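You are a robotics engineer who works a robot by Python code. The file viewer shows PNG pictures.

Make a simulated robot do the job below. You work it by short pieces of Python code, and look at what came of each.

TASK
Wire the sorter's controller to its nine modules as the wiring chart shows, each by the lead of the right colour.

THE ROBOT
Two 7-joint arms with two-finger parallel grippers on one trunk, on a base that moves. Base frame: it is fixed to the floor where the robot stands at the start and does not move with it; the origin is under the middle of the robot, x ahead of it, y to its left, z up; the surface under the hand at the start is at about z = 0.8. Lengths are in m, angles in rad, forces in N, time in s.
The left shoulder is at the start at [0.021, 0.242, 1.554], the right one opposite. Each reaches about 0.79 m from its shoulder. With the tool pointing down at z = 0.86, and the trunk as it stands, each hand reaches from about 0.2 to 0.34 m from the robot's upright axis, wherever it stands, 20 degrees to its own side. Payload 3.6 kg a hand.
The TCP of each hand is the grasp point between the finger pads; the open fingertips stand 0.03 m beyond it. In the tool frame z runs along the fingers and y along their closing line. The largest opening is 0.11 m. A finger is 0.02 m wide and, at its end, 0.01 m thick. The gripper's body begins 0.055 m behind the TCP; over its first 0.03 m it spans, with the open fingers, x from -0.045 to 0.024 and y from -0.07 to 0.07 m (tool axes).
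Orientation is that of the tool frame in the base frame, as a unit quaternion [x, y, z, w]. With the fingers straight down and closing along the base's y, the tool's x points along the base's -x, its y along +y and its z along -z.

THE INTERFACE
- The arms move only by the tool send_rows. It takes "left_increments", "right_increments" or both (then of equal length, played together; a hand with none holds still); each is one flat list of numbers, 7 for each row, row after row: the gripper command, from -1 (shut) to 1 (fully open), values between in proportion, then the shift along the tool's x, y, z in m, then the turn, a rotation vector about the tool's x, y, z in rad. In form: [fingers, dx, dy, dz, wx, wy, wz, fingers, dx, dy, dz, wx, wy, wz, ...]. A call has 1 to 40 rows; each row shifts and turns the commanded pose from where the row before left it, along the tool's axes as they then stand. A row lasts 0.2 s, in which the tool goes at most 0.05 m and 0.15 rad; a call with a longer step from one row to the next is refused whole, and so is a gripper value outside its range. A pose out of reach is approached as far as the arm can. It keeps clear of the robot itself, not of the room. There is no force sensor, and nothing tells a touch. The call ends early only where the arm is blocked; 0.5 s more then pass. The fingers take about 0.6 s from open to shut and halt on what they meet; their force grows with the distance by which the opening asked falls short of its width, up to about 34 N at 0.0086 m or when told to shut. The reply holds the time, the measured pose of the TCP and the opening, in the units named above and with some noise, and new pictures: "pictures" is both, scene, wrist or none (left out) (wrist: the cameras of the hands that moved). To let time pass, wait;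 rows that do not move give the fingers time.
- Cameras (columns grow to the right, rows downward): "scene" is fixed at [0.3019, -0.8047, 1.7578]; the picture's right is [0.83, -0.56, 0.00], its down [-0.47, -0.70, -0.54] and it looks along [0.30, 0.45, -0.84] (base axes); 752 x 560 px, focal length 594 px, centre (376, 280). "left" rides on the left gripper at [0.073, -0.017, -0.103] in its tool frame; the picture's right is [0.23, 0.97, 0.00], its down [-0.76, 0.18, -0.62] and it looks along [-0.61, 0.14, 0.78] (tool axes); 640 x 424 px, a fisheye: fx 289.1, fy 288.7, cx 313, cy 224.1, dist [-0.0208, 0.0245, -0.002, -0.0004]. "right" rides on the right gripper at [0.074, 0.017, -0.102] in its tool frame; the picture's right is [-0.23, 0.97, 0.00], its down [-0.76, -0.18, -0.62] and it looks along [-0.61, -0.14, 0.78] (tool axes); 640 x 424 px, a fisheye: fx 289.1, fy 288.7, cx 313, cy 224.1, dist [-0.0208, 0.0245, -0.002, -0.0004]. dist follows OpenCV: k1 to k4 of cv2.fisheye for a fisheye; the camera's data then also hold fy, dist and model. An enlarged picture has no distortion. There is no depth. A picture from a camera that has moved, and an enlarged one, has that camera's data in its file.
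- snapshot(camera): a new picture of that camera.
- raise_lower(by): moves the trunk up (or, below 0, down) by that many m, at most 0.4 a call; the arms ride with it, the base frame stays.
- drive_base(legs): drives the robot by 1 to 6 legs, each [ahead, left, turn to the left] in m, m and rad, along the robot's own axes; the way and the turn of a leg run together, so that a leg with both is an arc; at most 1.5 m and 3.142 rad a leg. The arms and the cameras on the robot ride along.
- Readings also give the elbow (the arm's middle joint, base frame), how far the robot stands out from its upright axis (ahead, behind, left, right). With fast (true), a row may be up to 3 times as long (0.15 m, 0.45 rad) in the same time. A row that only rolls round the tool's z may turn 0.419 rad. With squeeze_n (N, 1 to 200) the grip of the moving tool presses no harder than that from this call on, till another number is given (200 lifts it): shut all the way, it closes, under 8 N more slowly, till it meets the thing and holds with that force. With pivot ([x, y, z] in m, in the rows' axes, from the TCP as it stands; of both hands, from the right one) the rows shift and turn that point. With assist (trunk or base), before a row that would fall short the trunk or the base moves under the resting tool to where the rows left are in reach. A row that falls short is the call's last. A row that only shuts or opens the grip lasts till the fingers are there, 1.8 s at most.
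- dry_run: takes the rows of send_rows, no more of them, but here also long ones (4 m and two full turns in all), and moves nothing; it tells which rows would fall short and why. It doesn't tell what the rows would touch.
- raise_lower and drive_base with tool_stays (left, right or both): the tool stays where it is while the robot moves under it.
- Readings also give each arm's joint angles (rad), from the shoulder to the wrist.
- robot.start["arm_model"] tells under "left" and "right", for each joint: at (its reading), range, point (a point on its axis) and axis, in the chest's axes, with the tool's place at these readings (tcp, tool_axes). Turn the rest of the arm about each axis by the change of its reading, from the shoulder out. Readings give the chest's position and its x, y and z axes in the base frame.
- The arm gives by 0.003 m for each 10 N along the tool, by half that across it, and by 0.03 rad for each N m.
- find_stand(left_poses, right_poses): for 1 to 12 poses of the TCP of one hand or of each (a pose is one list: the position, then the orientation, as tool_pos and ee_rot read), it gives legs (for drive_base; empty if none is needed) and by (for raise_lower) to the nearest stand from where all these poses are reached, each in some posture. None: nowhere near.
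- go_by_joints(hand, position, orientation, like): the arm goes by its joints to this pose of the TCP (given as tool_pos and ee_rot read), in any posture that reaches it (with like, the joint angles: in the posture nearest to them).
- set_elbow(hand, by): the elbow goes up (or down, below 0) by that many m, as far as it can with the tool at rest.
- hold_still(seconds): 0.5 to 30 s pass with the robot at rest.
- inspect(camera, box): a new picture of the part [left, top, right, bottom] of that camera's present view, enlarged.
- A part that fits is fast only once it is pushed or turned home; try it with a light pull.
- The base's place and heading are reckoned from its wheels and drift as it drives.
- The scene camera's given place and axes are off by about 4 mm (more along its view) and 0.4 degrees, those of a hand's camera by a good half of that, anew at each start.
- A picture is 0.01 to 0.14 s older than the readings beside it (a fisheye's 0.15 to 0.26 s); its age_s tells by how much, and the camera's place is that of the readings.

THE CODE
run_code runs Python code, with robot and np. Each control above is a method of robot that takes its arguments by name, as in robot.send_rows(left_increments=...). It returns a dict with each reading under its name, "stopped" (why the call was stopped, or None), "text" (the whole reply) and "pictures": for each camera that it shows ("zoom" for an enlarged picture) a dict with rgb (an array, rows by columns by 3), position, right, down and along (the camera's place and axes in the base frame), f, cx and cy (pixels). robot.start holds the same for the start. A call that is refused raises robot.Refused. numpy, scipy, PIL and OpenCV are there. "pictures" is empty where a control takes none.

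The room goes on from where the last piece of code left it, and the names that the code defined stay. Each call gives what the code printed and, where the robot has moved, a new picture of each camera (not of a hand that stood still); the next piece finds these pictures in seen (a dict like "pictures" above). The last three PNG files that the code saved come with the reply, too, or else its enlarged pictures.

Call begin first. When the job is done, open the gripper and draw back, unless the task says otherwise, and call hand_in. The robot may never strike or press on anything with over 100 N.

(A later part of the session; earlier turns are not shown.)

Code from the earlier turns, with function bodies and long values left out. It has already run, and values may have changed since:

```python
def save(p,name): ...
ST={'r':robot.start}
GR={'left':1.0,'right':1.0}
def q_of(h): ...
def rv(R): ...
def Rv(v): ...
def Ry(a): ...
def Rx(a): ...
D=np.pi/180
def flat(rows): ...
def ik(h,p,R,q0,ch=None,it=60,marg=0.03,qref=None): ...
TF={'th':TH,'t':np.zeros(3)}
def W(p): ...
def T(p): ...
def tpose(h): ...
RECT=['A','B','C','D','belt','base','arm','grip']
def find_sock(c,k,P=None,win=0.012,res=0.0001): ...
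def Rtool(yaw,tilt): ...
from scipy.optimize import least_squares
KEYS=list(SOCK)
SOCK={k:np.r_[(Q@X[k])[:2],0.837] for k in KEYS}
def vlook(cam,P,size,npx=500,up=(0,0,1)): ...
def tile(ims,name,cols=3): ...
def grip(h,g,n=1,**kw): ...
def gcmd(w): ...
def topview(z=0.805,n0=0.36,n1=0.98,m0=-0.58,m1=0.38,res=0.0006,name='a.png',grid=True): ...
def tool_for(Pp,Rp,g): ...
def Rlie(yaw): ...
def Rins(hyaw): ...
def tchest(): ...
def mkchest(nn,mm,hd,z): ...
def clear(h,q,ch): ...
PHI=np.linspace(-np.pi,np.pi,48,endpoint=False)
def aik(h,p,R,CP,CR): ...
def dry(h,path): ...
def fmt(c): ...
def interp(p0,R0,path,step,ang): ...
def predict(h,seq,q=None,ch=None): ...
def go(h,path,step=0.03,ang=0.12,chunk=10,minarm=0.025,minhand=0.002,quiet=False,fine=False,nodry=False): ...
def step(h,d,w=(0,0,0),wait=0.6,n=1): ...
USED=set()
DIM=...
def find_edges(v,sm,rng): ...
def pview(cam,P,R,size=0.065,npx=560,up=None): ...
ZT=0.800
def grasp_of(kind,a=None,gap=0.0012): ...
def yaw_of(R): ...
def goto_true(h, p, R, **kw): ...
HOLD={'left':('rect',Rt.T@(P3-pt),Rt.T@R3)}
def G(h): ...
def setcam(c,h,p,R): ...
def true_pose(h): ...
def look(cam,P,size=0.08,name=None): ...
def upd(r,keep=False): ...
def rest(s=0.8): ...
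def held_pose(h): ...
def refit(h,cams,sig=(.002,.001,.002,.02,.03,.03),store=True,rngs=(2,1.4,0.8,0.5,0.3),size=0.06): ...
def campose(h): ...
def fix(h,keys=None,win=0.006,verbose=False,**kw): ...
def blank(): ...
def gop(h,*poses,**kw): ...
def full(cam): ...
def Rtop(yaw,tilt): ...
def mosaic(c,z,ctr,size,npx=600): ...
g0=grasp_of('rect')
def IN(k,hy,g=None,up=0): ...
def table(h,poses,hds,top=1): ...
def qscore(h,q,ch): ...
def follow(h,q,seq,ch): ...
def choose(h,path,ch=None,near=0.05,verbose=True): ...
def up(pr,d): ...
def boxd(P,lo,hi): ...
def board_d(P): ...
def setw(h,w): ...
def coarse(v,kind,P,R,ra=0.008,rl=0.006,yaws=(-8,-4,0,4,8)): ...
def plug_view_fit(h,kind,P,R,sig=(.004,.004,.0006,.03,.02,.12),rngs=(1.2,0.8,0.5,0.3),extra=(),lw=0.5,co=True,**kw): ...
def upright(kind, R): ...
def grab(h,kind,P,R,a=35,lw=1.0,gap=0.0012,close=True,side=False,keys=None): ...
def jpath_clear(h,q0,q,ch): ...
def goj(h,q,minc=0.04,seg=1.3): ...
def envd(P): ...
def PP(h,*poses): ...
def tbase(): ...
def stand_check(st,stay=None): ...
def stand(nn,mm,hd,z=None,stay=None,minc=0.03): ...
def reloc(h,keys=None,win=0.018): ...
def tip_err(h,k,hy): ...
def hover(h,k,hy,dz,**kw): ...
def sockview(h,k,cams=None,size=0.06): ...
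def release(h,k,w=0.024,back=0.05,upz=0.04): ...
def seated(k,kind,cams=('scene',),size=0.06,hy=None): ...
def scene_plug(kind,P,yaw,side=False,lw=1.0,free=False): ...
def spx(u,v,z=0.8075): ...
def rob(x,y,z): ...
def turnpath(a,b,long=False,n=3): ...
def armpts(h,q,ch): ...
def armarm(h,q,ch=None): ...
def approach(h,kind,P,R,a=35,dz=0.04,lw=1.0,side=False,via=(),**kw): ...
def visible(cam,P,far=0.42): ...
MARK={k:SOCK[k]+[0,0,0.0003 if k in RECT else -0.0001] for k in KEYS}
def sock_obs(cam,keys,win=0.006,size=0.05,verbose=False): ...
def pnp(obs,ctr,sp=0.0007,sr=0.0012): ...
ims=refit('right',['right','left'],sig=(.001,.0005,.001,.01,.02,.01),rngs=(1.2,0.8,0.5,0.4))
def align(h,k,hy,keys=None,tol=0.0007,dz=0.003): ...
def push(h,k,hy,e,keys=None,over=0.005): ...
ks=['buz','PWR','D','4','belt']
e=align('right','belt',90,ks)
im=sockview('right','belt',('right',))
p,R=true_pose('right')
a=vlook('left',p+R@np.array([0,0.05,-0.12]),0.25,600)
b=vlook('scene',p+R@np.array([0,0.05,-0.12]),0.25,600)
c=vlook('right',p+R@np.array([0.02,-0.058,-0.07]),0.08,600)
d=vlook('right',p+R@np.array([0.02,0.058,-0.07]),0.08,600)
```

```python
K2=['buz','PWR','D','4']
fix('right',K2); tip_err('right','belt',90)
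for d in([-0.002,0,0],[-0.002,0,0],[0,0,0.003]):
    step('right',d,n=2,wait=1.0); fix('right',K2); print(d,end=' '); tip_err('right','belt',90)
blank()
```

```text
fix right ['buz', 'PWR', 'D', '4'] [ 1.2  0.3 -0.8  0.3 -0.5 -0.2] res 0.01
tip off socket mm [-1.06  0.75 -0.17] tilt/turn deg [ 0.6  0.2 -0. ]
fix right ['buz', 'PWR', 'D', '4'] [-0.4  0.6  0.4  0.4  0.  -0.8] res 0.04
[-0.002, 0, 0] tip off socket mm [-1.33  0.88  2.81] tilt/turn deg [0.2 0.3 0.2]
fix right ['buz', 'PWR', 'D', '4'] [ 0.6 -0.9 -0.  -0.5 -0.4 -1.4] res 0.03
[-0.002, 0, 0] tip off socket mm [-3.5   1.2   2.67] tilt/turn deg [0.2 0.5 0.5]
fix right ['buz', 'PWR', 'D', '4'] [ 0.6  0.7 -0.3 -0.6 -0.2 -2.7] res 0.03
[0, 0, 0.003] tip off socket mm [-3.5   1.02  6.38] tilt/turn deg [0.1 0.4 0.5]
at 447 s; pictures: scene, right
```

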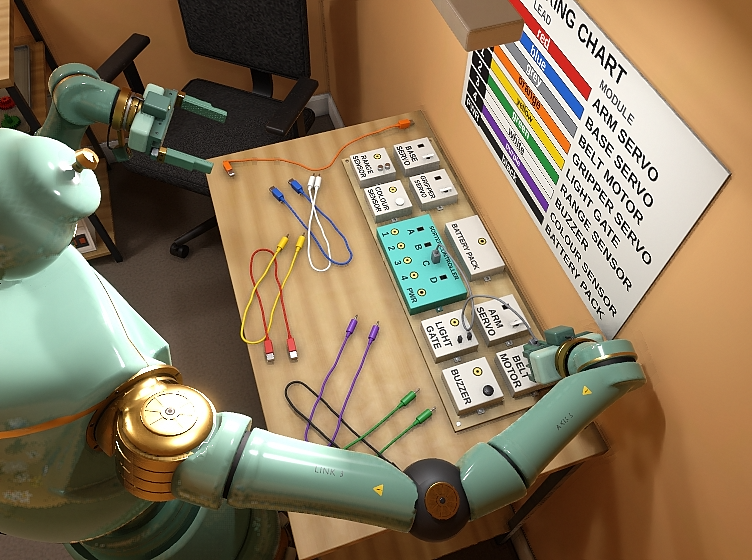

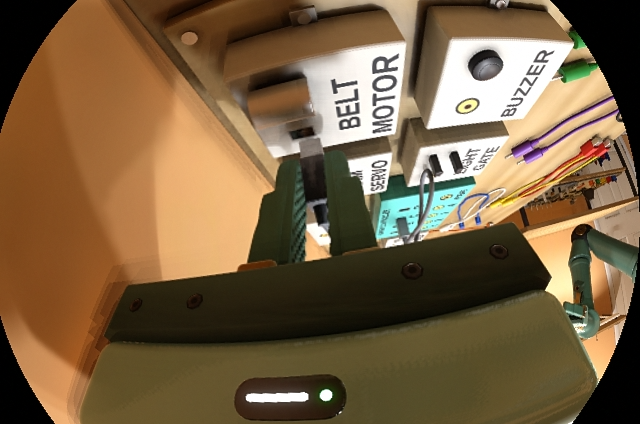

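```python
def Rin(hy,lean=0): return Ry(-lean*D)@Rins(hy)
def INS(h,k,hy,dz,lean=0):
    R=Rin(hy,lean); return tool_for(SOCK[k]+[0,0,dz]-DIM[HOLD[h][0]]['l']*R[:,0],R,G(h))
def hover(h,k,hy,dz,lean=0,keys=None,**kw):
    goto_true(h,*INS(h,k,hy,dz,lean),quiet=True,**kw); rest(); fix(h,keys); return tip_err(h,k,hy)
def align(h,k,hy,keys=None,tol=0.0007,dz=0.003,lean=0):
    for i in range(6):
        tp=INS(h,k,hy,dz,lean)
        if i:
            p,R=true_pose(h); d=tp[0]-p; Rr=tpose(h)[1]
            upd(robot.send_rows(**{h+'_increments':flat([[GR[h],*(Rr.T@np.array([0,0,0.003])),0,0,0],[GR[h],*(Rr.T@(d-[0,0,0.003])),*rv(R.T@tp[1])]])}))
        else: goto_true(h,*tp,quiet=True,step=0.006,minhand=0.0012)
        rest(0.7); fix(h,keys); e=tip_err(h,k,hy)
        if np.linalg.norm(e[:2])<tol: return e
    raise RuntimeError('not aligned')
e=align('right','belt',88,K2,lean=1.8); im=sockview('right','belt',('right',))
push('right','belt',88,e,K2); rest(); fix('right',K2); fix('left',['1','3','PWR','col','A','buz'])
tile(im+sockview('right','belt',('right','left')),'a.png')
```

```text
fix right ['buz', 'PWR', 'D', '4'] [ 0.8 -0.1 -0.7 -0.  -0.  -0.1] res 0.01
tip off socket mm [-0.11 -0.16  3.63] tilt/turn deg [ 0.2 -1.8 -0. ]
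fix right ['buz', 'PWR', 'D'] [ 1.2  0.5  0.9 -0.8 -0.3 -1.5] res 0.03
  asked -4.5 tip off socket mm [-0.07  0.11 -3.67] tilt/turn deg [ 0.3 -1.7 -0. ]
fix right ['buz', 'PWR', 'D'] [-0.2  0.4  0.2 -0.3  0.2 -0.4] res 0.02
  asked -12.8 tip off socket mm [ 0.26 -0.25 -8.12] tilt/turn deg [ 0.6 -1.9  0. ]
fix right ['buz'] [ 1.   0.5  0.1  0.1 -0.1 -0.2] res 0.01
  asked -17.8 tip off socket mm [ -0.23   0.63 -12.97] tilt/turn deg [ 0.6 -2.1 -0.1]
fix right ['buz'] [ 2.2  0.5 -0.3  0.  -0.2 -0.2] res 0.01
  asked -10.8 tip off socket mm [ -0.18   0.66 -12.75] tilt/turn deg [ 0.1 -1.9  0.1]
  after light pull: moved 0.23 mm
fix right ['buz'] [ 0.9  0.3 -0.3  0.  -0.1 -0.1] res 0.01
fix left ['1', '3', 'PWR', 'col', 'A', 'buz'] [ 0.5  1.1 -1.   0.9  0.4  0.6] res 0.03
at 455 s; pictures: scene, right, a.png
```

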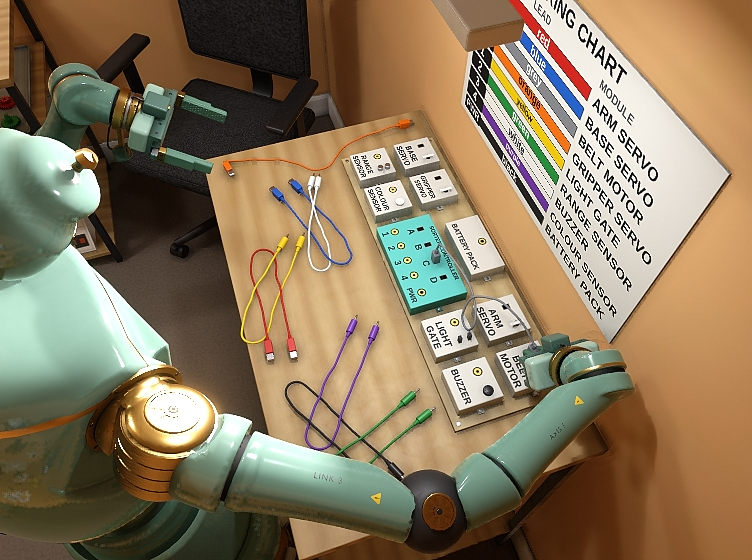

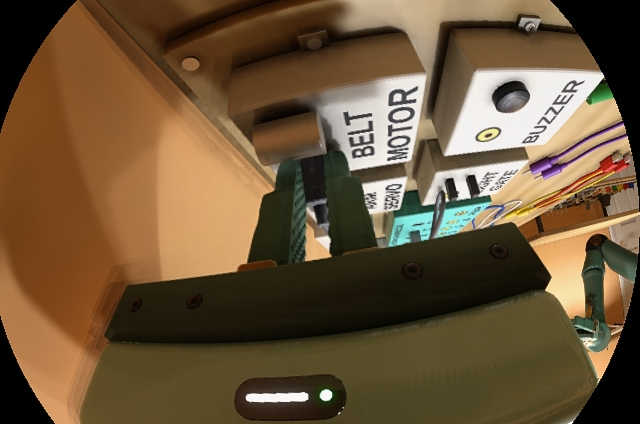

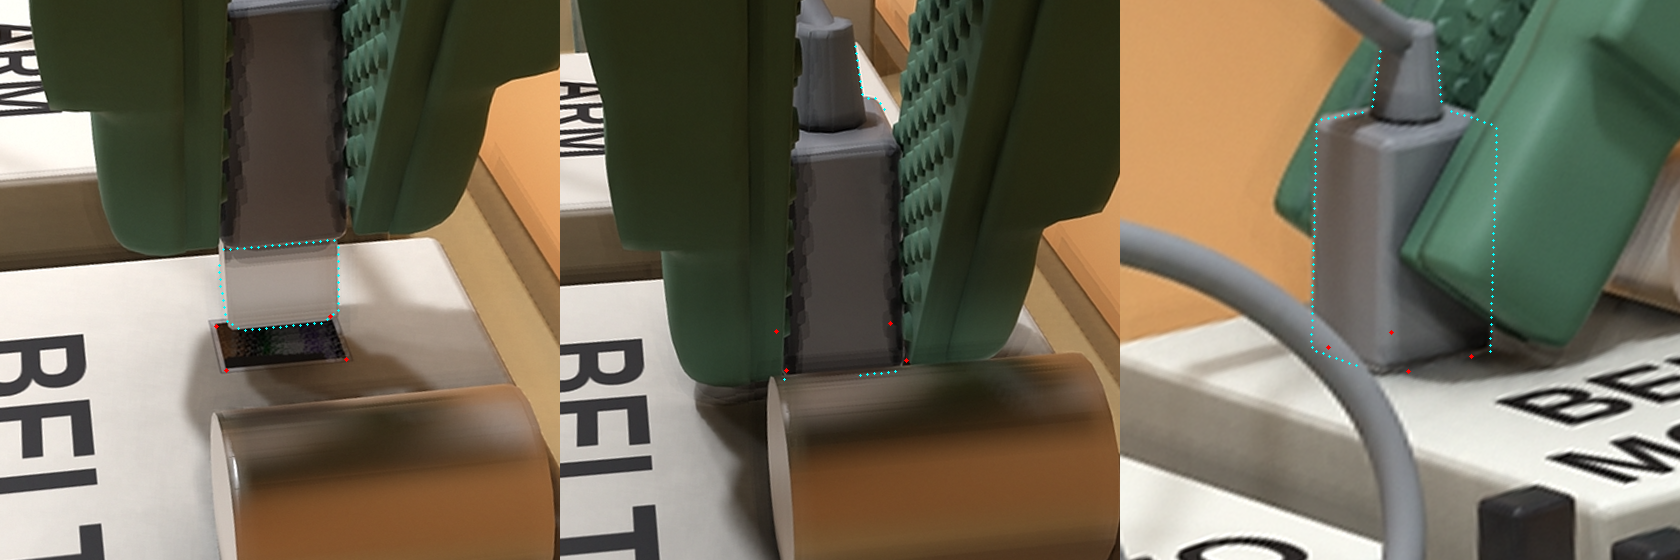

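```python
def release(h,k,w=0.024,back=0.05,upz=0.04,away=0.0):
    grip(h,gcmd(w),2); USED.add(k); HOLD.pop(h,None)
    if away: step(h,[-away,0,0],wait=0)
    upd(robot.send_rows(**{h+'_increments':flat([[GR[h],0,0,-back/5,0,0,0]]*5)}))
    if upz: step(h,[-8*away,0,upz],n=3,wait=0)
    rest(); print('width',ST['r'][h+'_width'],tpose(h)[0])
release('right','belt',away=0.0025); fix('right'); fix('left',['1','3','PWR','col','A','buz'])
ims=seated('belt','rect',('right','left'))
go('right',(np.array([0.70,-0.50,1.02]),Rtool(70,45))); rest()
tile(ims+[vlook('left',[0.85,-0.25,0.86],0.35,560)],'a.png'); TV=topview(n0=0.68,n1=0.98,m0=-0.44,m1=0.05,res=0.0005,name='b.png',z=0.845)
```

```text
width 0.0237 [ 0.8702 -0.4019  0.9469]
fix right ['buz', 'arm', 'light', 'PWR', '4'] [-0.4 -1.9  0.8  0.1  0.1  0.9] res 0.02
fix left ['1', '3', 'PWR', 'col', 'A', 'buz'] [ 0.4  1.1 -1.   0.9  0.5  0.8] res 0.03
right err mm [-0.9  1.9  2.4] deg [ 0.04 -0.24 -0.17] q [ 1.33  2.11 -1.12  2.   -1.01  1.15  1.82] {'hand': 0.214, 'arm': 0.28, 'wall': 0.256, 'body': 0.263, 'lim': 0.456, 'elbow': 1.997}
at 462 s; pictures: scene, right, a.png, b.png
```

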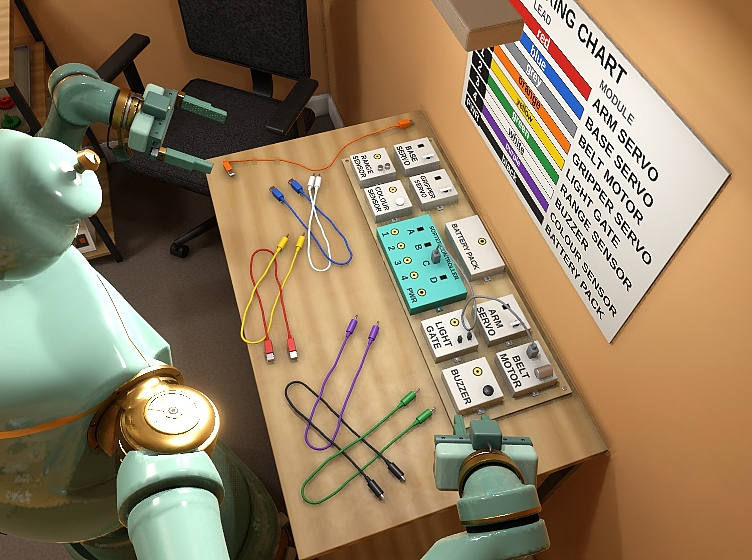

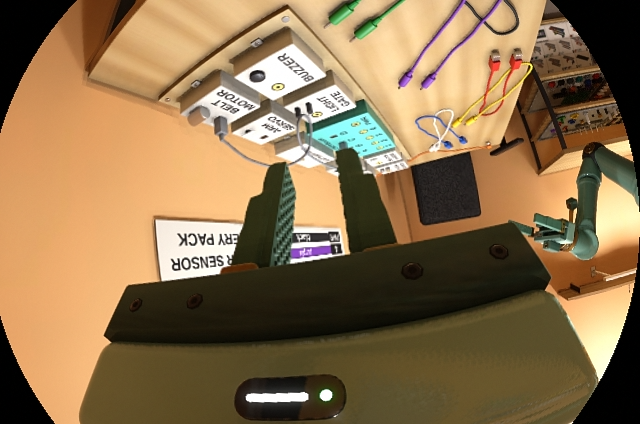

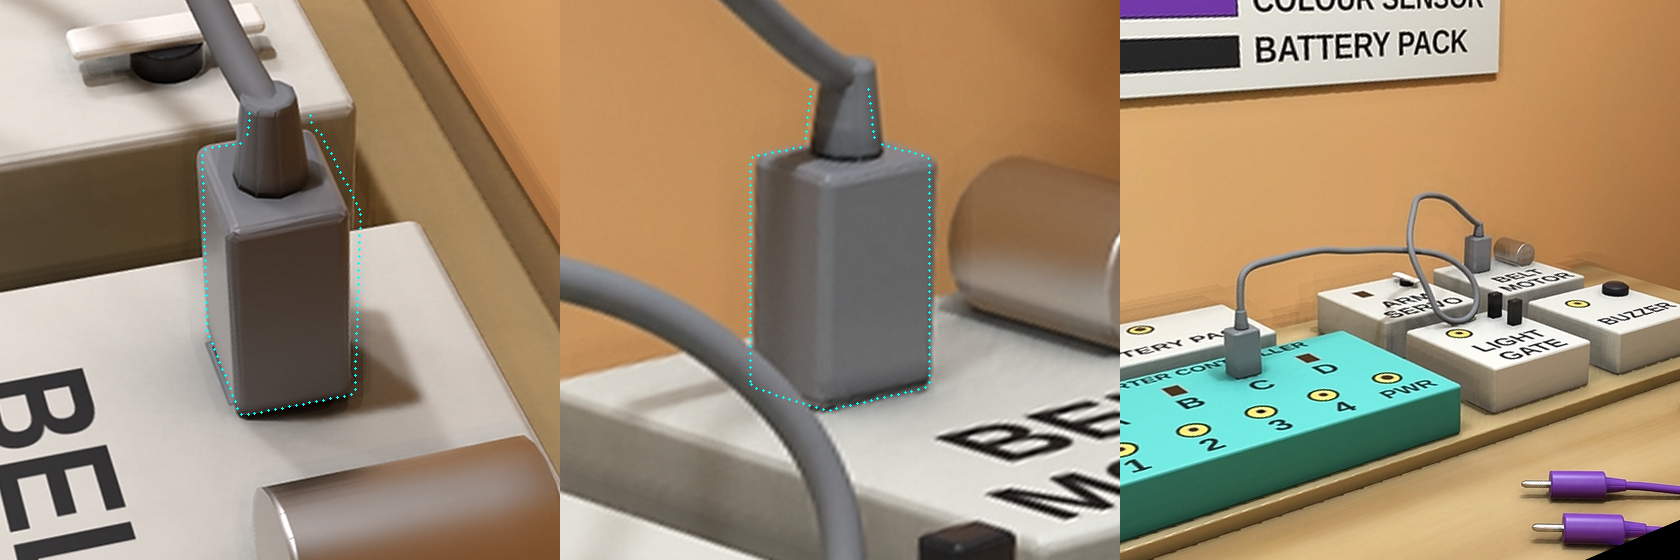

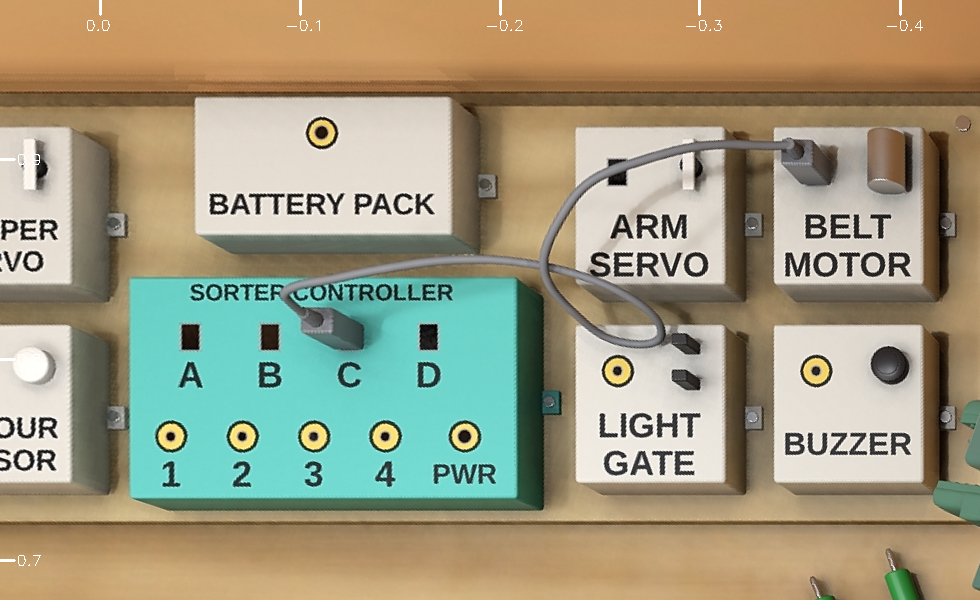

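```python
save(vlook('scene',[0.63,0.07,0.805],0.26,900),'a.png')
Pb1,Rb1,i1=scene_plug('rect',spx(272,190),108,lw=0.5); Pb2,Rb2,i2=scene_plug('rect',spx(294,182),108,lw=0.5); tile([i1,i2],'b.png')
for P,R in((Pb1,Rb1),(Pb2,Rb2)):
    pk=tool_for(P,Rlie(yaw_of(R)),g0); table('left',[pk,up(pk,0.15),IN('B',-90),IN('B',-90,up=0.15)],(0,-15,-30,-45))
```

```text
plug [0.5664 0.176  0.8075] yaw 111.3 pitch -1.3 roll -1.9 res 0.029
plug [0.6098 0.1844 0.8075] yaw 111.1 pitch -1.1 roll -2.1 res 0.030
   left [('+', [0.21, -0.04, 0.0, 1.06], 1.01), ('-', [0.21, -0.32, 0.0, 1.2], 1.01)]
   left [('+', [0.16, -0.32, -15.0, 1.2], 1.01), ('-', [0.16, -0.32, -15.0, 1.2], 1.01)]
   left [('+', [0.14, -0.32, -30.0, 1.12], 1.01), ('-', [0.14, -0.32, -30.0, 1.12], 1.01)]
   left [('+', [0.13, -0.32, -45.0, 1.06], 1.01), ('-', [0.13, -0.32, -45.0, 1.12], 1.01)]
   left [('+', [0.21, -0.32, 0.0, 1.2], 0.77), ('-', [0.21, -0.32, 0.0, 1.2], 0.77)]
   left [('+', [0.16, -0.32, -15.0, 1.06], 0.77), ('-', [0.16, -0.32, -15.0, 1.2], 0.77)]
   left [('+', [0.14, -0.32, -30.0, 1.06], 0.77), ('-', [0.14, -0.32, -30.0, 1.06], 0.77)]
   left [('+', [0.13, -0.32, -45.0, 1.06], 0.77), ('-', [0.13, -0.32, -45.0, 1.06], 0.77)]
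at 462 s; pictures: a.png, b.png
```

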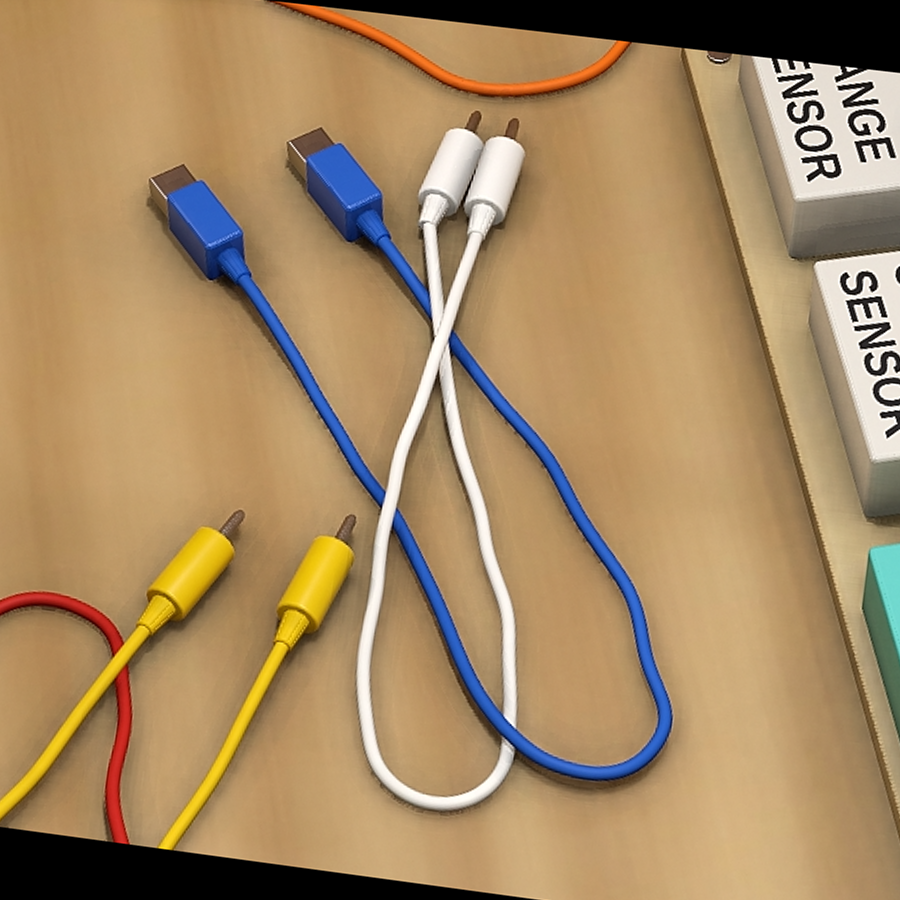

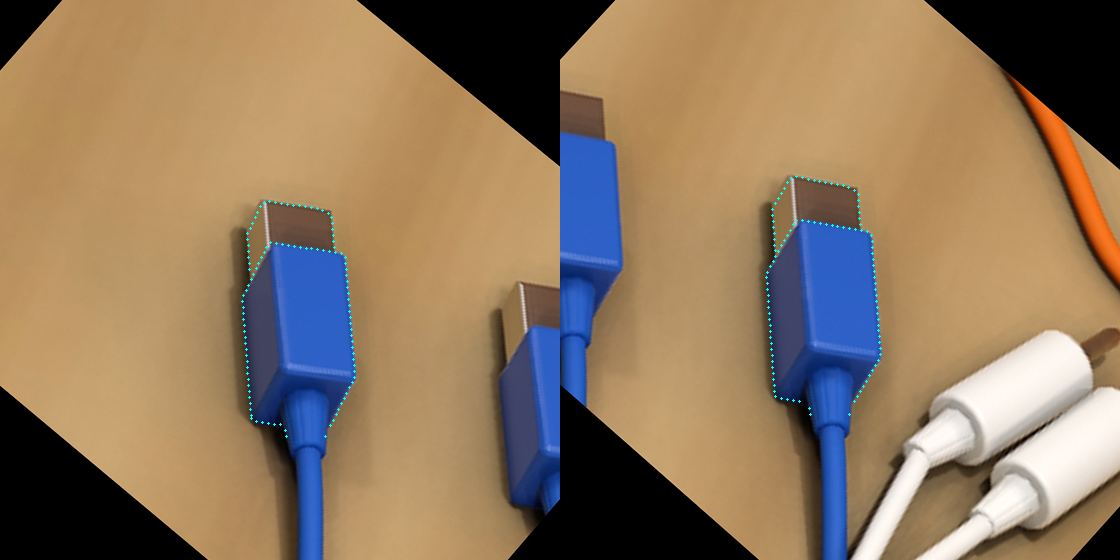

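```python
hd=tbase()[2]
path=[(rob(0.47,-0.22,1.10),Rtool(hd+45,65))]
print(predict('right',interp(*tpose('right'),path,0.04,0.15)),dry('right',path)[:120])
pk=tool_for(Pb1,Rlie(111),g0)
for st in((0.16,-0.30,-15,1.15),(0.16,-0.2,-15,1.15),(0.2,-0.2,0,1.12),(0.137,-0.3,-30,1.15)):
    ch=mkchest(*st); print(st)
    mid=[tool_for(np.array(P),R,g0) for P,R in(([0.62,0.22,0.95],Rlie(100)),([0.70,0.16,1.05],Rlie(90)@Ry(20*D)),([0.72,0.05,1.2],Rlie(90)@Ry(45*D)),([0.76,-0.05,1.0],Rins(-90)))]
    choose('left',[up(pk,0.15),pk,up(pk,0.05)]+mid+[IN('B',-90)],ch)
```

```text
(False, array([ 0.8839,  1.0041, -0.0645,  2.3782, -2.1232,  1.4627,  2.9389]), {'hand': 0.22, 'arm': 0.123, 'wall': 0.262, 'body': 0.236, 'lim': 0.03, 'elbow': 2.077}) every row is in reach
(0.16, -0.3, -15, 1.15)
  choose 0.2 [ 0.99 -0.32  0.98  2.09  0.98  1.65  0.19] [ 1.42  0.    1.44  1.05  1.36  2.52 -0.14]
  choose 0.23 [ 0.82 -0.18  0.79  2.09 -0.89 -1.97 -1.82] [ 1.62  0.01  1.81  1.06 -0.39 -2.2  -1.63]
(0.16, -0.2, -15, 1.15)
  choose -1 [ 0.69 -0.3   0.49  2.13  0.59  2.34 -0.07] [ 2.07 -0.37  1.11  1.34 -0.03  2.83 -0.61]
  choose -1 [ 0.65 -0.2   0.4   2.13 -0.58 -2.58 -1.31] [ 2.07 -0.37  1.11  1.34 -0.64 -2.83 -1.21]
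(0.2, -0.2, 0, 1.12)
  choose 0.18 [ 2.35  0.64 -2.41  2.09 -2.35  2.51  2.13] [ 1.57  0.56 -1.52  1.14 -1.53  1.36  1.62]
(0.137, -0.3, -30, 1.15)
  choose 0.27 [ 1.75 -0.08  1.79  2.14  0.89  0.64  0.63] [1.99 0.52 2.36 1.16 0.78 1.66 0.08]
  choose 0.27 [ 0.99 -0.03  1.23  2.14 -1.04 -1.62 -2.1 ] [ 1.74  0.36  2.    1.16 -0.7  -2.08 -1.87]
at 462 s; pictures: scene
```

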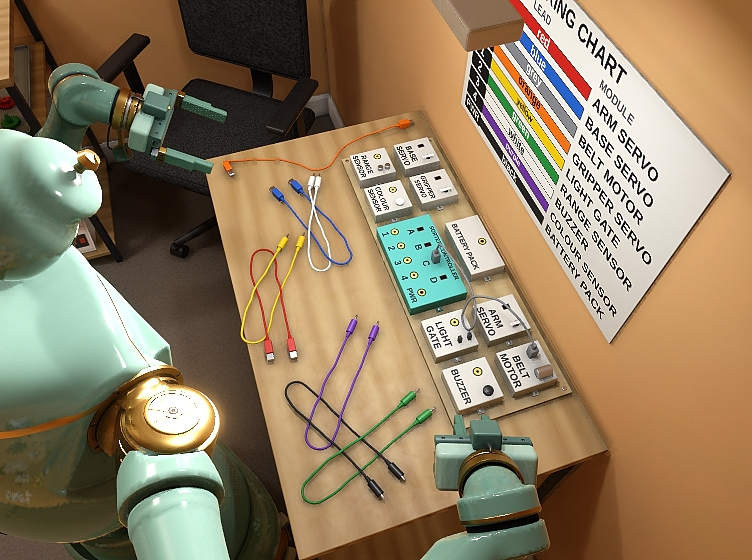

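```python
pk=tool_for(Pb1,Rlie(111),g0)
mid=[tool_for(np.array(P),R,g0) for P,R in(([0.62,0.22,0.95],Rlie(95)),([0.71,0.17,1.05],Rlie(80)),([0.71,0.05,1.2],Rlie(70)@Ry(-15*D)),([0.62,0.17,1.33],Rlie(70)@Ry(-25*D)),([0.66,0.0,1.1],Rlie(40)),([0.69,-0.1,0.81],Rlie(10)))]
for st in((0.10,-0.05,20,1.2),(0.10,-0.05,20,1.15),(0.05,0.0,20,1.2),(0.12,-0.1,25,1.2)):
    print(st); choose('right',[up(pk,0.15),pk,up(pk,0.05)]+mid,mkchest(*st))
print(q_of('right'))
```

```text
(0.1, -0.05, 20, 1.2)
  choose 0.16 [ 1.98  0.28 -2.39  1.5   0.21  0.59 -2.06] [ 1.61  0.64 -2.41  1.94  0.47 -1.49 -0.4 ]
  choose -1 [ 1.98  0.28 -2.39  1.5  -2.63 -0.59  1.38] [ 2.17  0.88 -2.15  2.29 -2.83  1.11  1.28]
(0.1, -0.05, 20, 1.15)
  choose 0.09 [ 1.81  0.51 -1.85  1.61 -0.89  0.67 -1.2 ] [ 1.85  0.63 -2.52  2.12  0.58 -1.55 -0.33]
  choose -1 [ 2.15  0.32 -2.37  1.61 -2.69 -0.57  1.5 ] [ 2.39  0.82 -2.33  2.35 -2.83  1.14  1.44]
(0.05, 0.0, 20, 1.2)
  choose 0.09 [ 1.58  0.57 -1.73  1.39 -0.93  0.9  -1.51] [ 1.58  0.82 -2.33  1.83  0.29 -1.22 -0.62]
  choose -1 [ 1.97  0.37 -2.44  1.39 -2.65 -0.79  1.43] [ 1.68  1.13 -1.74  2.16 -2.83  1.05  0.95]
(0.12, -0.1, 25, 1.2)
  choose 0.16 [ 1.99  0.27 -2.39  1.54  0.33  0.46 -2.05] [ 1.62  0.55 -2.44  1.98  0.63 -1.68 -0.23]
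  choose -1 [ 1.99  0.27 -2.39  1.54 -2.58 -0.46  1.32] [ 2.48  0.62 -2.49  2.34 -2.83  1.07  1.7 ]
[ 1.326  2.108 -1.117  1.99  -1.014  1.161  1.817]
at 462 s; pictures: none, as the robot has not moved
```

```python
def prange(h,P,st):
    cp,cR=mkchest(*st); o=[]
    for y in range(-120,151,15):
        p,R=tool_for(np.array(P,float),Rlie(y),g0); Q,sc,el=aik(h,p,R,cp[None],cR[None]); K=len(PHI)
        good=(el[0,:,2]>0.95)&(abs(Q[0,:,2])<1.9); s=np.where(good,sc[0],-1); o.append('%d:%.1f/%.1f'%(y,max(s[:K].max(),0),max(s[K:].max(),0)))
    print(h,P,st,'\n  ',' '.join(o))
prange('left',[0.69,-0.1,0.8075],(0.145,-0.16,-20,1.15)); prange('left',[0.69,-0.1,0.8075],(0.145,-0.3,-20,1.15)); prange('left',[0.69,-0.1,0.8075],(0.05,-0.2,-10,1.2))
prange('right',[0.69,-0.1,0.8075],(0.10,-0.05,20,1.2)); prange('right',[0.69,-0.1,0.8075],(0.0,0.0,20,1.2)); prange('right',[0.566,0.176,0.8075],(0.10,-0.05,20,1.2)); prange('right',[0.566,0.176,0.8075],(0.05,0.05,20,1.2))
```

```text
left [0.69, -0.1, 0.8075] (0.145, -0.16, -20, 1.15) 
   -120:0.5/0.5 -105:0.5/0.5 -90:0.7/0.7 -75:1.2/1.2 -60:1.3/0.6 -45:0.0/1.0 -30:0.6/0.8 -15:0.7/0.7 0:0.9/0.9 15:1.2/1.2 30:0.6/0.6 45:0.0/0.0 60:0.0/0.0 75:0.0/0.0 90:0.0/0.0 105:0.0/0.0 120:0.0/0.0 135:0.0/0.0 150:0.0/0.0
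left [0.69, -0.1, 0.8075] (0.145, -0.3, -20, 1.15) 
   -120:0.5/0.5 -105:0.5/0.5 -90:0.7/0.7 -75:1.2/1.2 -60:1.4/1.4 -45:1.3/0.4 -30:0.5/0.9 -15:0.5/0.6 0:0.5/0.5 15:0.6/0.6 30:0.9/0.9 45:0.6/0.6 60:0.0/0.0 75:0.0/0.0 90:0.0/0.0 105:0.0/0.3 120:0.4/0.4 135:0.5/0.5 150:0.3/0.3
left [0.69, -0.1, 0.8075] (0.05, -0.2, -10, 1.2) 
   -120:0.0/0.0 -105:0.0/0.0 -90:0.4/0.4 -75:1.2/1.2 -60:1.4/1.4 -45:1.4/0.5 -30:0.0/1.4 -15:0.0/1.4 0:0.8/1.4 15:1.3/1.4 30:1.4/1.4 45:1.4/1.4 60:0.8/0.8 75:0.0/0.0 90:0.0/0.0 105:0.0/0.0 120:0.0/0.0 135:0.0/0.0 150:0.0/0.0
right [0.69, -0.1, 0.8075] (0.1, -0.05, 20, 1.2) 
   -120:0.0/0.0 -105:0.0/0.0 -90:0.0/0.0 -75:1.0/1.0 -60:1.1/1.3 -45:1.1/1.4 -30:1.4/1.4 -15:1.4/1.4 0:1.3/1.4 15:0.7/1.4 30:0.4/1.4 45:0.5/1.1 60:1.4/0.8 75:1.2/1.2 90:0.7/0.7 105:0.5/0.5 120:0.2/0.2 135:0.0/0.0 150:0.0/0.0
right [0.69, -0.1, 0.8075] (0.0, 0.0, 20, 1.2) 
   -120:0.0/0.0 -105:0.0/0.0 -90:0.0/0.0 -75:0.0/0.0 -60:0.9/0.9 -45:1.4/1.4 -30:1.4/1.4 -15:1.1/1.4 0:0.6/1.4 15:0.0/1.4 30:0.2/1.3 45:1.4/0.6 60:1.4/1.4 75:1.2/1.2 90:0.0/0.0 105:0.0/0.0 120:0.0/0.0 135:0.0/0.0 150:0.0/0.0
right [0.566, 0.176, 0.8075] (0.1, -0.05, 20, 1.2) 
   -120:0.0/0.0 -105:0.0/0.0 -90:0.0/0.0 -75:0.0/0.0 -60:0.0/0.0 -45:0.0/0.0 -30:0.0/0.0 -15:0.2/0.2 0:1.0/1.0 15:1.4/1.6 30:1.1/1.5 45:0.5/1.4 60:0.0/1.4 75:0.4/1.1 90:1.4/0.7 105:1.4/1.4 120:1.0/1.0 135:0.0/0.0 150:0.0/0.0
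right [0.566, 0.176, 0.8075] (0.05, 0.05, 20, 1.2) 
   -120:0.0/0.0 -105:0.0/0.0 -90:0.0/0.0 -75:0.0/0.0 -60:0.0/0.0 -45:0.4/0.4 -30:1.2/1.2 -15:1.6/1.6 0:1.6/1.6 15:1.4/1.6 30:0.9/1.5 45:0.3/1.4 60:0.0/1.4 75:1.4/0.6 90:1.4/1.4 105:1.4/1.4 120:1.0/1.0 135:0.0/0.0 150:0.0/0.0
at 462 s; pictures: none, as the robot has not moved
```

```python
def qterms(h,q,ch):
    c=clear(h,q,ch); return dict(arm=c['arm']/0.06,body=c['body']/0.06,lim=c['lim']/0.35,elb=(q[3]-0.25)/0.45,sing=max(abs(q[5]),0.3)/0.5,wall=c['wall']/0.008,sh=(1.9-q[1])/0.3)
def follow(h,q,seq,ch):
    s=(9,'',0)
    for i,(p,R) in enumerate(seq):
        q,ok=ik(h,p,R,q,ch)
        if not ok: return (-1,'fail',round(i/len(seq),2)),q
        t=qterms(h,q,ch); k=min(t,key=t.get); s=min(s,(round(float(t[k]),2),k,round(i/len(seq),2)))
    return s,q
def choose(h,path,ch=None,near=0.05,verbose=True):
    ch=ch or tchest(); p,R=path[0]; Q,sc,el=aik(h,np.array(p,float),R,ch[0][None],ch[1][None]); out=[]; seq=[(np.array(p,float),R)]+interp(np.array(p,float),R,path[1:],0.06,0.25)
    for i in np.where(sc[0]>0.3)[0]:
        s,q=follow(h,Q[0,i],seq,ch); out.append((min(s[0],1.5)-near*np.abs(Q[0,i]-q_of(h)).max(),s,Q[0,i],q))
    out.sort(key=lambda x:-x[0])
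    if verbose:
        for b in(1,-1):
            for o in [o for o in out if o[2][5]*b>0][:1]: print('  choose',o[1],np.round(o[2],2),np.round(o[3],2))
    return out[0][2] if out else None
mid=[tool_for(np.array(P),R,g0) for P,R in(([0.62,0.22,0.95],Rlie(100)),([0.71,0.17,1.05],Rlie(95)),([0.70,0.08,1.25],Rlie(95)@Ry(-10*D)),([0.72,0.05,1.1],Rlie(95)))]
for st in((0.137,0.05,30,1.15),(0.137,0.12,30,1.15),(0.13,0.05,45,1.2),(0.13,0.12,45,1.2),(0.13,-0.05,45,1.25)):
    print(st); ch=mkchest(*st)
    choose('right',[up(pk,0.15),pk,up(pk,0.05)]+mid,ch)
    choose('right',[mid[-1],tool_for(np.array([0.76,-0.03,0.93]),Rins(-90),g0),IN('B',-90)],ch)
    choose('right',[mid[-1],tool_for(np.array([0.74,0.0,0.98]),Rins(180),g0),tool_for(np.array([0.76,-0.03,0.93]),Rins(-90),g0),IN('B',-90)],ch)
    choose('right',[mid[-1],tool_for(np.array([0.74,0.0,1.0]),Rlie(0),g0),tool_for(np.array([0.76,-0.03,0.93]),Rins(-90),g0),IN('B',-90)],ch)
```

```text
(0.137, 0.05, 30, 1.15)
  choose (1.04, 'lim', 0.0) [ 1.06  1.09 -0.98  2.15 -1.6   1.01 -0.9 ] [ 1.32  1.35 -0.8   1.79 -1.36  1.41 -1.14]
  choose (0.2, 'lim', 0.76) [ 1.56  1.16 -1.57  2.15  2.2  -0.74  2.59] [ 1.89  1.41 -1.47  1.79  2.67 -1.28  2.67]
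  choose (0.51, 'lim', 0.8) [ 1.33  1.36 -0.82  1.79 -1.35  1.4  -1.14] [ 1.62  0.74 -1.77  1.17 -2.68  2.23 -1.39]
  choose (0.09, 'lim', 0.4) [ 0.95  0.6   0.25  1.79  2.62 -2.63 -2.56] [ 1.23  0.69 -1.03  1.17  1.98 -2.82 -2.66]
  choose (0.36, 'lim', 0.53) [ 1.33  1.36 -0.82  1.79 -1.35  1.4  -1.14] [ 1.75  0.71 -2.01  1.17 -2.43  2.07 -1.26]
  choose (-1, 'fail', 0.37) [ 2.57 -0.09  2.25  1.79 -0.99 -2.14  1.44] [ 2.39 -0.19  2.38  1.37 -1.79 -1.79  2.97]
  choose (-1, 'fail', 0.32) [ 0.97  1.19 -0.31  1.79 -1.63  1.64 -1.12] [ 2.66  1.17 -2.54  2.48 -2.83  1.5   1.29]
  choose (-1, 'fail', 0.26) [ 2.57 -0.09  2.25  1.79 -0.99 -2.14  1.44] [ 2.7  -0.37  2.54  2.46 -0.38 -1.19  1.15]
(0.137, 0.12, 30, 1.15)
  choose (0.84, 'lim', 0.0) [ 0.5   1.17 -0.35  2.22 -1.6   1.23 -1.11] [ 0.67  1.46 -0.13  1.75 -1.33  1.57 -1.34]
  choose (-1, 'fail', 0.76) [ 0.39  0.95 -0.12  2.22  2.2  -1.52  2.88] [ 1.62  1.39 -0.78  1.7   2.83 -1.57  2.97]
  choose (0.09, 'lim', 0.6) [ 0.63  1.3   0.05  1.75 -1.55  1.74 -1.31] [ 1.56  0.93 -1.67  1.29 -2.79  2.23 -1.46]
  choose (0.1, 'lim', 0.7) [ 2.69  0.15  2.28  1.75 -1.31 -2.    1.33] [ 1.93 -0.13  2.33  1.29 -2.55 -0.98  1.92]
  choose (0.1, 'lim', 0.42) [ 0.68  1.11  0.17  1.75 -1.84  2.   -1.34] [ 1.73  0.9  -1.96  1.29 -2.53  2.06 -1.32]
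  choose (-1, 'fail', 0.42) [ 2.62  0.09  2.2   1.75 -1.15 -2.15  1.37] [ 2.01 -0.27  1.76  1.38 -1.23 -2.23  2.97]
  choose (-1, 'fail', 0.26) [ 0.63  1.3   0.05  1.75 -1.55  1.74 -1.31] [-0.09  1.17  0.52  2.48 -2.74  1.53  0.28]
  choose (-1, 'fail', 0.26) [ 2.62  0.09  2.2   1.75 -1.15 -2.15  1.37] [ 2.57 -0.3   2.26  2.48 -0.43 -1.46  1.24]
(0.13, 0.05, 45, 1.2)
  choose (0.81, 'lim', 0.0) [-0.08  1.23  0.01  2.23 -1.61  0.95 -1.03] [-0.21  1.14  0.84  1.9  -1.68  1.7  -1.24]
  choose (0.21, 'lim', 0.35) [ 2.   -0.31  2.28  2.23 -0.41 -2.39  0.99] [ 2.32  0.12  1.92  1.9  -0.72 -2.44  1.38]
  choose (0.09, 'lim', 0.6) [ 0.16  0.95  0.73  1.9  -2.05  2.07 -1.34] [ 1.3   1.11 -1.54  1.3  -2.72  2.13 -1.28]
  choose (0.24, 'lim', 0.7) [ 2.83  0.41  2.25  1.9  -1.6  -1.56  1.08] [ 1.63 -0.05  2.06  1.3  -2.05 -1.06  1.79]
  choose (0.09, 'lim', 0.47) [ 0.03  1.03  0.75  1.9  -1.9   1.91 -1.28] [ 1.36  1.11 -1.63  1.3  -2.66  2.09 -1.25]
  choose (-1, 'fail', 0.42) [ 2.56  0.24  2.09  1.9  -1.18 -1.98  1.15] [ 1.92 -0.07  1.82  1.45 -1.27 -2.11  2.97]
  choose (-1, 'fail', 0.21) [2.28 0.11 1.89 1.9  0.5  2.53 2.58] [ 1.71 -0.22  1.7   2.48  1.24  2.83  2.97]
  choose (-1, 'fail', 0.26) [ 2.56  0.24  2.09  1.9  -1.18 -1.98  1.15] [ 2.69  0.22  2.42  2.48 -0.27 -1.17  0.63]
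(0.13, 0.12, 45, 1.2)
  choose (0.71, 'lim', 0.0) [-0.52  1.02  0.53  2.26 -1.62  1.23 -1.3 ] [-0.45  1.08  1.13  1.83 -1.67  1.87 -1.46]
  choose (0.41, 'lim', 0.18) [ 1.97 -0.1   2.21  2.26 -0.57 -2.43  0.8 ] [ 2.38  0.31  1.86  1.83 -0.87 -2.45  1.3 ]
  choose (0.09, 'lim', 0.6) [ 0.21  0.85  0.95  1.83 -2.45  2.61 -1.78] [ 1.34  1.28 -1.66  1.37 -2.61  1.97 -1.25]
  choose (0.5, 'lim', 0.0) [ 2.28  0.28  1.8   1.83 -0.61 -2.69  1.47] [ 0.98  0.03  1.17  1.37 -0.76 -1.8   1.72]
  choose (0.09, 'lim', 0.53) [ 0.08  0.91  0.96  1.83 -2.21  2.39 -1.64] [ 1.31  1.28 -1.62  1.37 -2.62  1.98 -1.26]
  choose (-1, 'fail', 0.42) [ 2.68  0.41  2.    1.83 -1.38 -1.95  1.1 ] [ 2.03  0.18  1.95  1.42 -1.57 -1.99  2.97]
  choose (-1, 'fail', 0.26) [2.28 0.28 1.8  1.83 0.26 2.69 2.34] [ 1.68 -0.02  1.76  2.48  1.29  2.83  2.97]
  choose (-1, 'fail', 0.26) [ 2.68  0.41  2.    1.83 -1.38 -1.95  1.1 ] [ 2.77  0.38  2.15  2.48 -0.5  -1.26  0.62]
(0.13, -0.05, 45, 1.25)
  choose (1.43, 'arm', 0.18) [ 0.45  0.88 -0.53  1.95 -1.95  1.06 -0.95] [ 0.2   1.26  0.09  1.88 -1.59  1.23 -1.02]
  choose (0.6, 'sing', 0.29) [ 1.33  1.13 -1.7   1.95  2.03 -0.41  2.46] [ 1.78  1.56 -1.74  1.88  2.47 -0.87  2.49]
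  choose (0.09, 'lim', 0.7) [ 0.19  1.28  0.08  1.88 -1.56  1.2  -1.02] [ 1.2   0.69 -1.43  0.8  -2.8   2.09 -1.33]
  choose (0.15, 'lim', 0.6) [ 2.48  0.22  2.45  1.88 -1.23 -1.56  1.02] [ 1.43 -0.04  2.03  0.81 -2.01 -1.38  2.27]
  choose (0.68, 'lim', 0.84) [ 0.17  1.39  0.02  1.88 -1.42  1.08 -1.03] [ 1.29  0.69 -1.65  0.8  -2.58  2.   -1.25]
  choose (-1, 'fail', 0.11) [ 0.22  1.18  0.13  1.88  2.19 -1.33  2.86] [ 2.48  1.39 -2.54  1.79  2.43 -0.95  2.97]
  choose (-1, 'fail', 0.21) [ 0.19  1.28  0.08  1.88 -1.56  1.2  -1.02] [-1.02  1.58  0.89  2.32 -2.83  1.01  0.95]
  choose (-1, 'fail', 0.11) [ 0.22  1.18  0.13  1.88  2.19 -1.33  2.86] [-1.12  1.47  1.04  2.06  1.86 -0.49  2.97]
at 462 s; pictures: none, as the robot has not moved
```

```python
st=(0.137,0.02,30,1.15); ch=mkchest(*st)
q=choose('right',[up(pk,0.2),pk,up(pk,0.05)]+mid+[tool_for(np.array([0.76,-0.03,0.93]),Rins(-90),g0),IN('B',-90)],ch)
print('arms',min(armarm('right',q_of('right')+(q-q_of('right'))*t) for t in np.linspace(0,1,15)),fmt(jpath_clear('right',q_of('right'),q,tchest())))
setw('right',0.034)
goj('right',q)
stand(*st); reloc('right')
Pb1,Rb1,ims=approach('right','rect',Pb1,Rlie(111),lw=0.6); tile(ims,'a.png')
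```

```text
choose (1.12, 'lim', 0.0) [ 1.51  1.06 -1.32  2.12 -1.46  0.91 -0.77] [ 1.75  0.62 -2.04  1.1  -2.38  2.06 -1.25]
  choose (-1, 'fail', 0.81) [ 1.51  1.06 -1.32  2.12  2.16 -0.91  2.85] [ 2.43  0.64 -2.54  1.52  2.59 -1.55  2.97]
arms 0.1514703736325375 {'hand': 0.108, 'arm': 0.18, 'wall': 0.204, 'body': 0.219, 'lim': 0.392, 'elbow': 1.99, 'tip': 0.069}
right by joints [ 1.46  1.05 -1.27  2.13 -1.49  0.94 -0.76] off 0.05 {'hand': 0.108, 'arm': 0.18, 'wall': 0.205, 'body': 0.219, 'lim': 0.392, 'elbow': 1.991, 'tip': 0.069}
{'left': (True, {'hand': 0.258, 'arm': 0.138, 'wall': 0.625, 'body': 0.192, 'lim': 0.029, 'elbow': 2.484, 'tip': 0.225}), 'right': (True, {'hand': 0.163, 'arm': 0.192, 'wall': 0.266, 'body': 0.218, 'lim': 0.387, 'elbow': 2.126, 'tip': 0.113})}
stand [ 0.133  0.011 30.014  1.15 ] {'left': ([0.79, 0.68, -0.14, 2.42, -2.42, 1.66, 2.79], {'hand': 0.3, 'arm': 0.158, 'wall': 0.62, 'body': 0.207, 'lim': 0.096, 'elbow': 2.417}), 'right': ([1.23, 0.97, -1.03, 2.05, -1.61, 1.1, -0.82], {'hand': 0.189, 'arm': 0.195, 'wall': 0.254, 'body': 0.235, 'lim': 0.467, 'elbow': 2.046})}

reloc: too few sockets
right err mm [ 0.8 -1.3 -2.1] deg [0.07 0.08 0.1 ] q [ 0.93  0.94 -1.13  1.96 -1.68  0.82 -1.  ] {'hand': 0.062, 'arm': 0.119, 'wall': 0.272, 'body': 0.243, 'lim': 0.548, 'elbow': 1.965}
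fix: no socket seen
plug [0.566  0.1717 0.807 ] yaw 112.1 pitch -0.6 roll 0.8 res 0.023
at 474 s; pictures: scene, right, left, a.png
```

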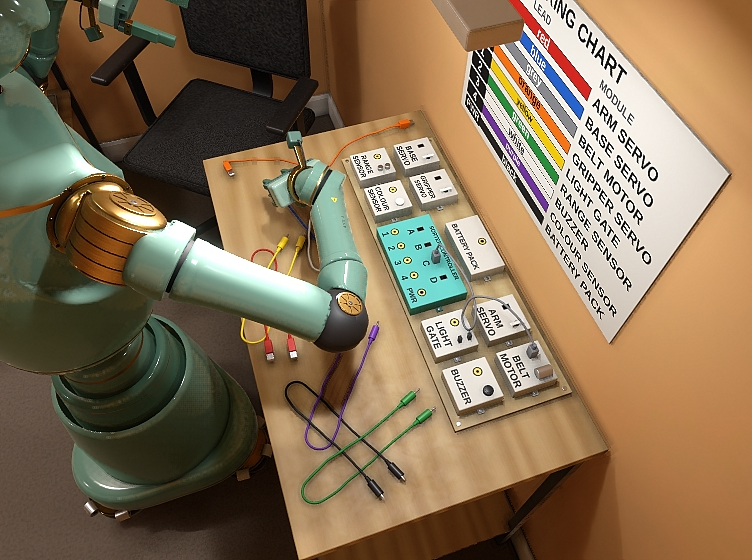

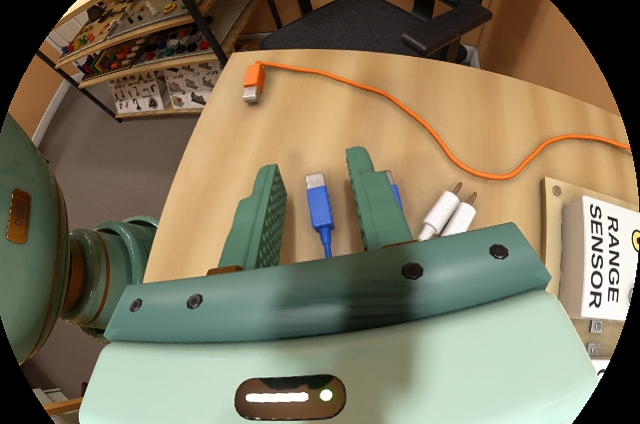

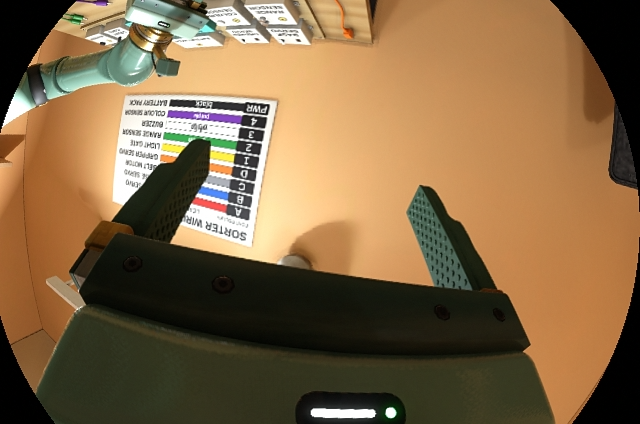

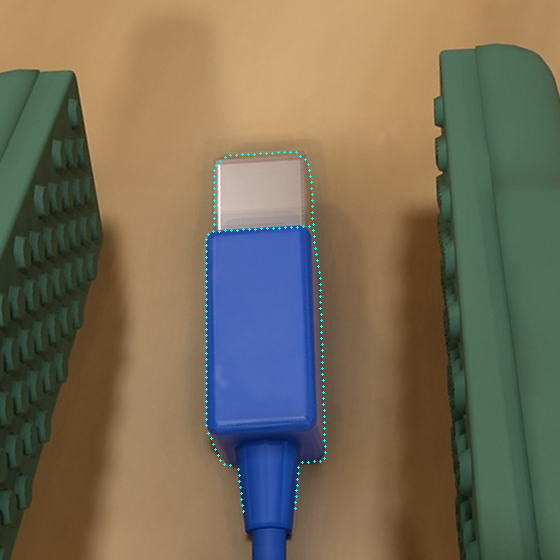

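```python
def grab(h,kind,P,R,a=35,lw=1.0,gap=0.0012,close=True,side=False,keys=None,pitch=0.002):
    rad=(DIM[kind]['W'] if side else DIM[kind]['H'])/2; g=grasp_of(kind,a*D,gap+DIM[kind]['H']/2-rad); Rs=Rx(np.pi/2) if side else np.eye(3)
    def tgt(P,R): return tool_for(np.r_[P[:2],ZT+rad],Rlie(yaw_of(R)),g)
    def flatp(P,R): return (np.r_[P[:2],ZT+rad+0.0002],Rlie(yaw_of(R))@Rs) if pitch<0.01 else (P,R)
    sg=lambda s:(s[0],s[1],0.0002,0.003,pitch,s[2]) if not side else (s[0],0.0002,s[1],0.003,s[2],pitch)
    goto_true(h,*up(tgt(P,R),0.010),step=0.015,quiet=True); rest(); fix(h,keys)
    P,R,im=plug_view_fit(h,kind,*flatp(P,R),sig=sg((.002,.002,.04)),co=True,ra=0.004,rl=0.004,yaws=(-3,0,3),lw=lw)
    goto_true(h,*tgt(P,R),step=0.006,minhand=0.0015); rest(0.6); fix(h,keys); e=tgt(P,R)[0]-true_pose(h)[0]; print('off target mm',np.round(e*1000,1))
    if np.linalg.norm(e)>0.002 or e[2]<-0.0012:
        step(h,e); fix(h,keys); print('off target mm',np.round((tgt(P,R)[0]-true_pose(h)[0])*1000,1))
    if not close: return im
    grip(h,gcmd(0.02),1); grip(h,-1,1); rest(0.6); fix(h,keys)
    pt,Rt=true_pose(h); P=P-Rt[:,1]*((P-pt)@Rt[:,1]); R=Rlie(yaw_of(Rt@g[1]))@Rs if pitch<0.01 else R
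    P,R,im2=plug_view_fit(h,kind,*flatp(P,R),sig=sg((.001,.0005,.01)),co=False,lw=lw)
    HOLD[h]=(kind,Rt.T@(P-pt),Rt.T@R); print('width',ST['r'][h+'_width'],'in tool',HOLD[h][1],'nominal',g[0],'axis',HOLD[h][2][:,0],'nominal',g[1][:,0])
    return im+im2
old=dict(TF); Pw=W(Pb1)
reloc('left',['rng','col','base','grip']); Pb1=T(Pw); print(Pb1); fix('right')
tile(grab('right','rect',Pb1,Rb1,lw=0.6),'a.png')
```

```text
rng 0.96 [ 1.4 -6.1]; col 0.96 [ 1.8 -6.7]; base 0.98 [ 1.7 -5.9]; grip 0.98 [ 2.1 -6.5]; 
reloc [ 0.5  5.2 -0.8  1.4 -0.3 -1.1] res 0.03
stand [ 0.133  0.017 29.951  1.151]
[0.5663 0.1768 0.807 ]
fix: no socket seen
fix: no socket seen
plug [0.5647 0.1774 0.8076] yaw 112.0 pitch -0.0 roll 0.1 res 0.050
right err mm [-0.1  0.6  0.8] deg [ 0.22  0.08 -0.26] q [ 0.87  0.91 -1.14  1.89 -1.65  0.78 -1.11] {'hand': 0.024, 'arm': 0.087, 'wall': 0.273, 'body': 0.239, 'lim': 0.621, 'elbow': 1.892}
fix: no socket seen
off target mm [ 0.1 -0.   0.1]
fix: no socket seen
plug [0.565  0.1771 0.8077] yaw 111.9 pitch -0.0 roll -0.0 res 0.040
width 0.012 in tool [ 0.0029 -0.0001  0.0379] nominal [0.0032 0.     0.0378] axis [0.5723 0.0074 0.82  ] nominal [0.5736 0.     0.8192]
at 479 s; pictures: scene, right, a.png
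```

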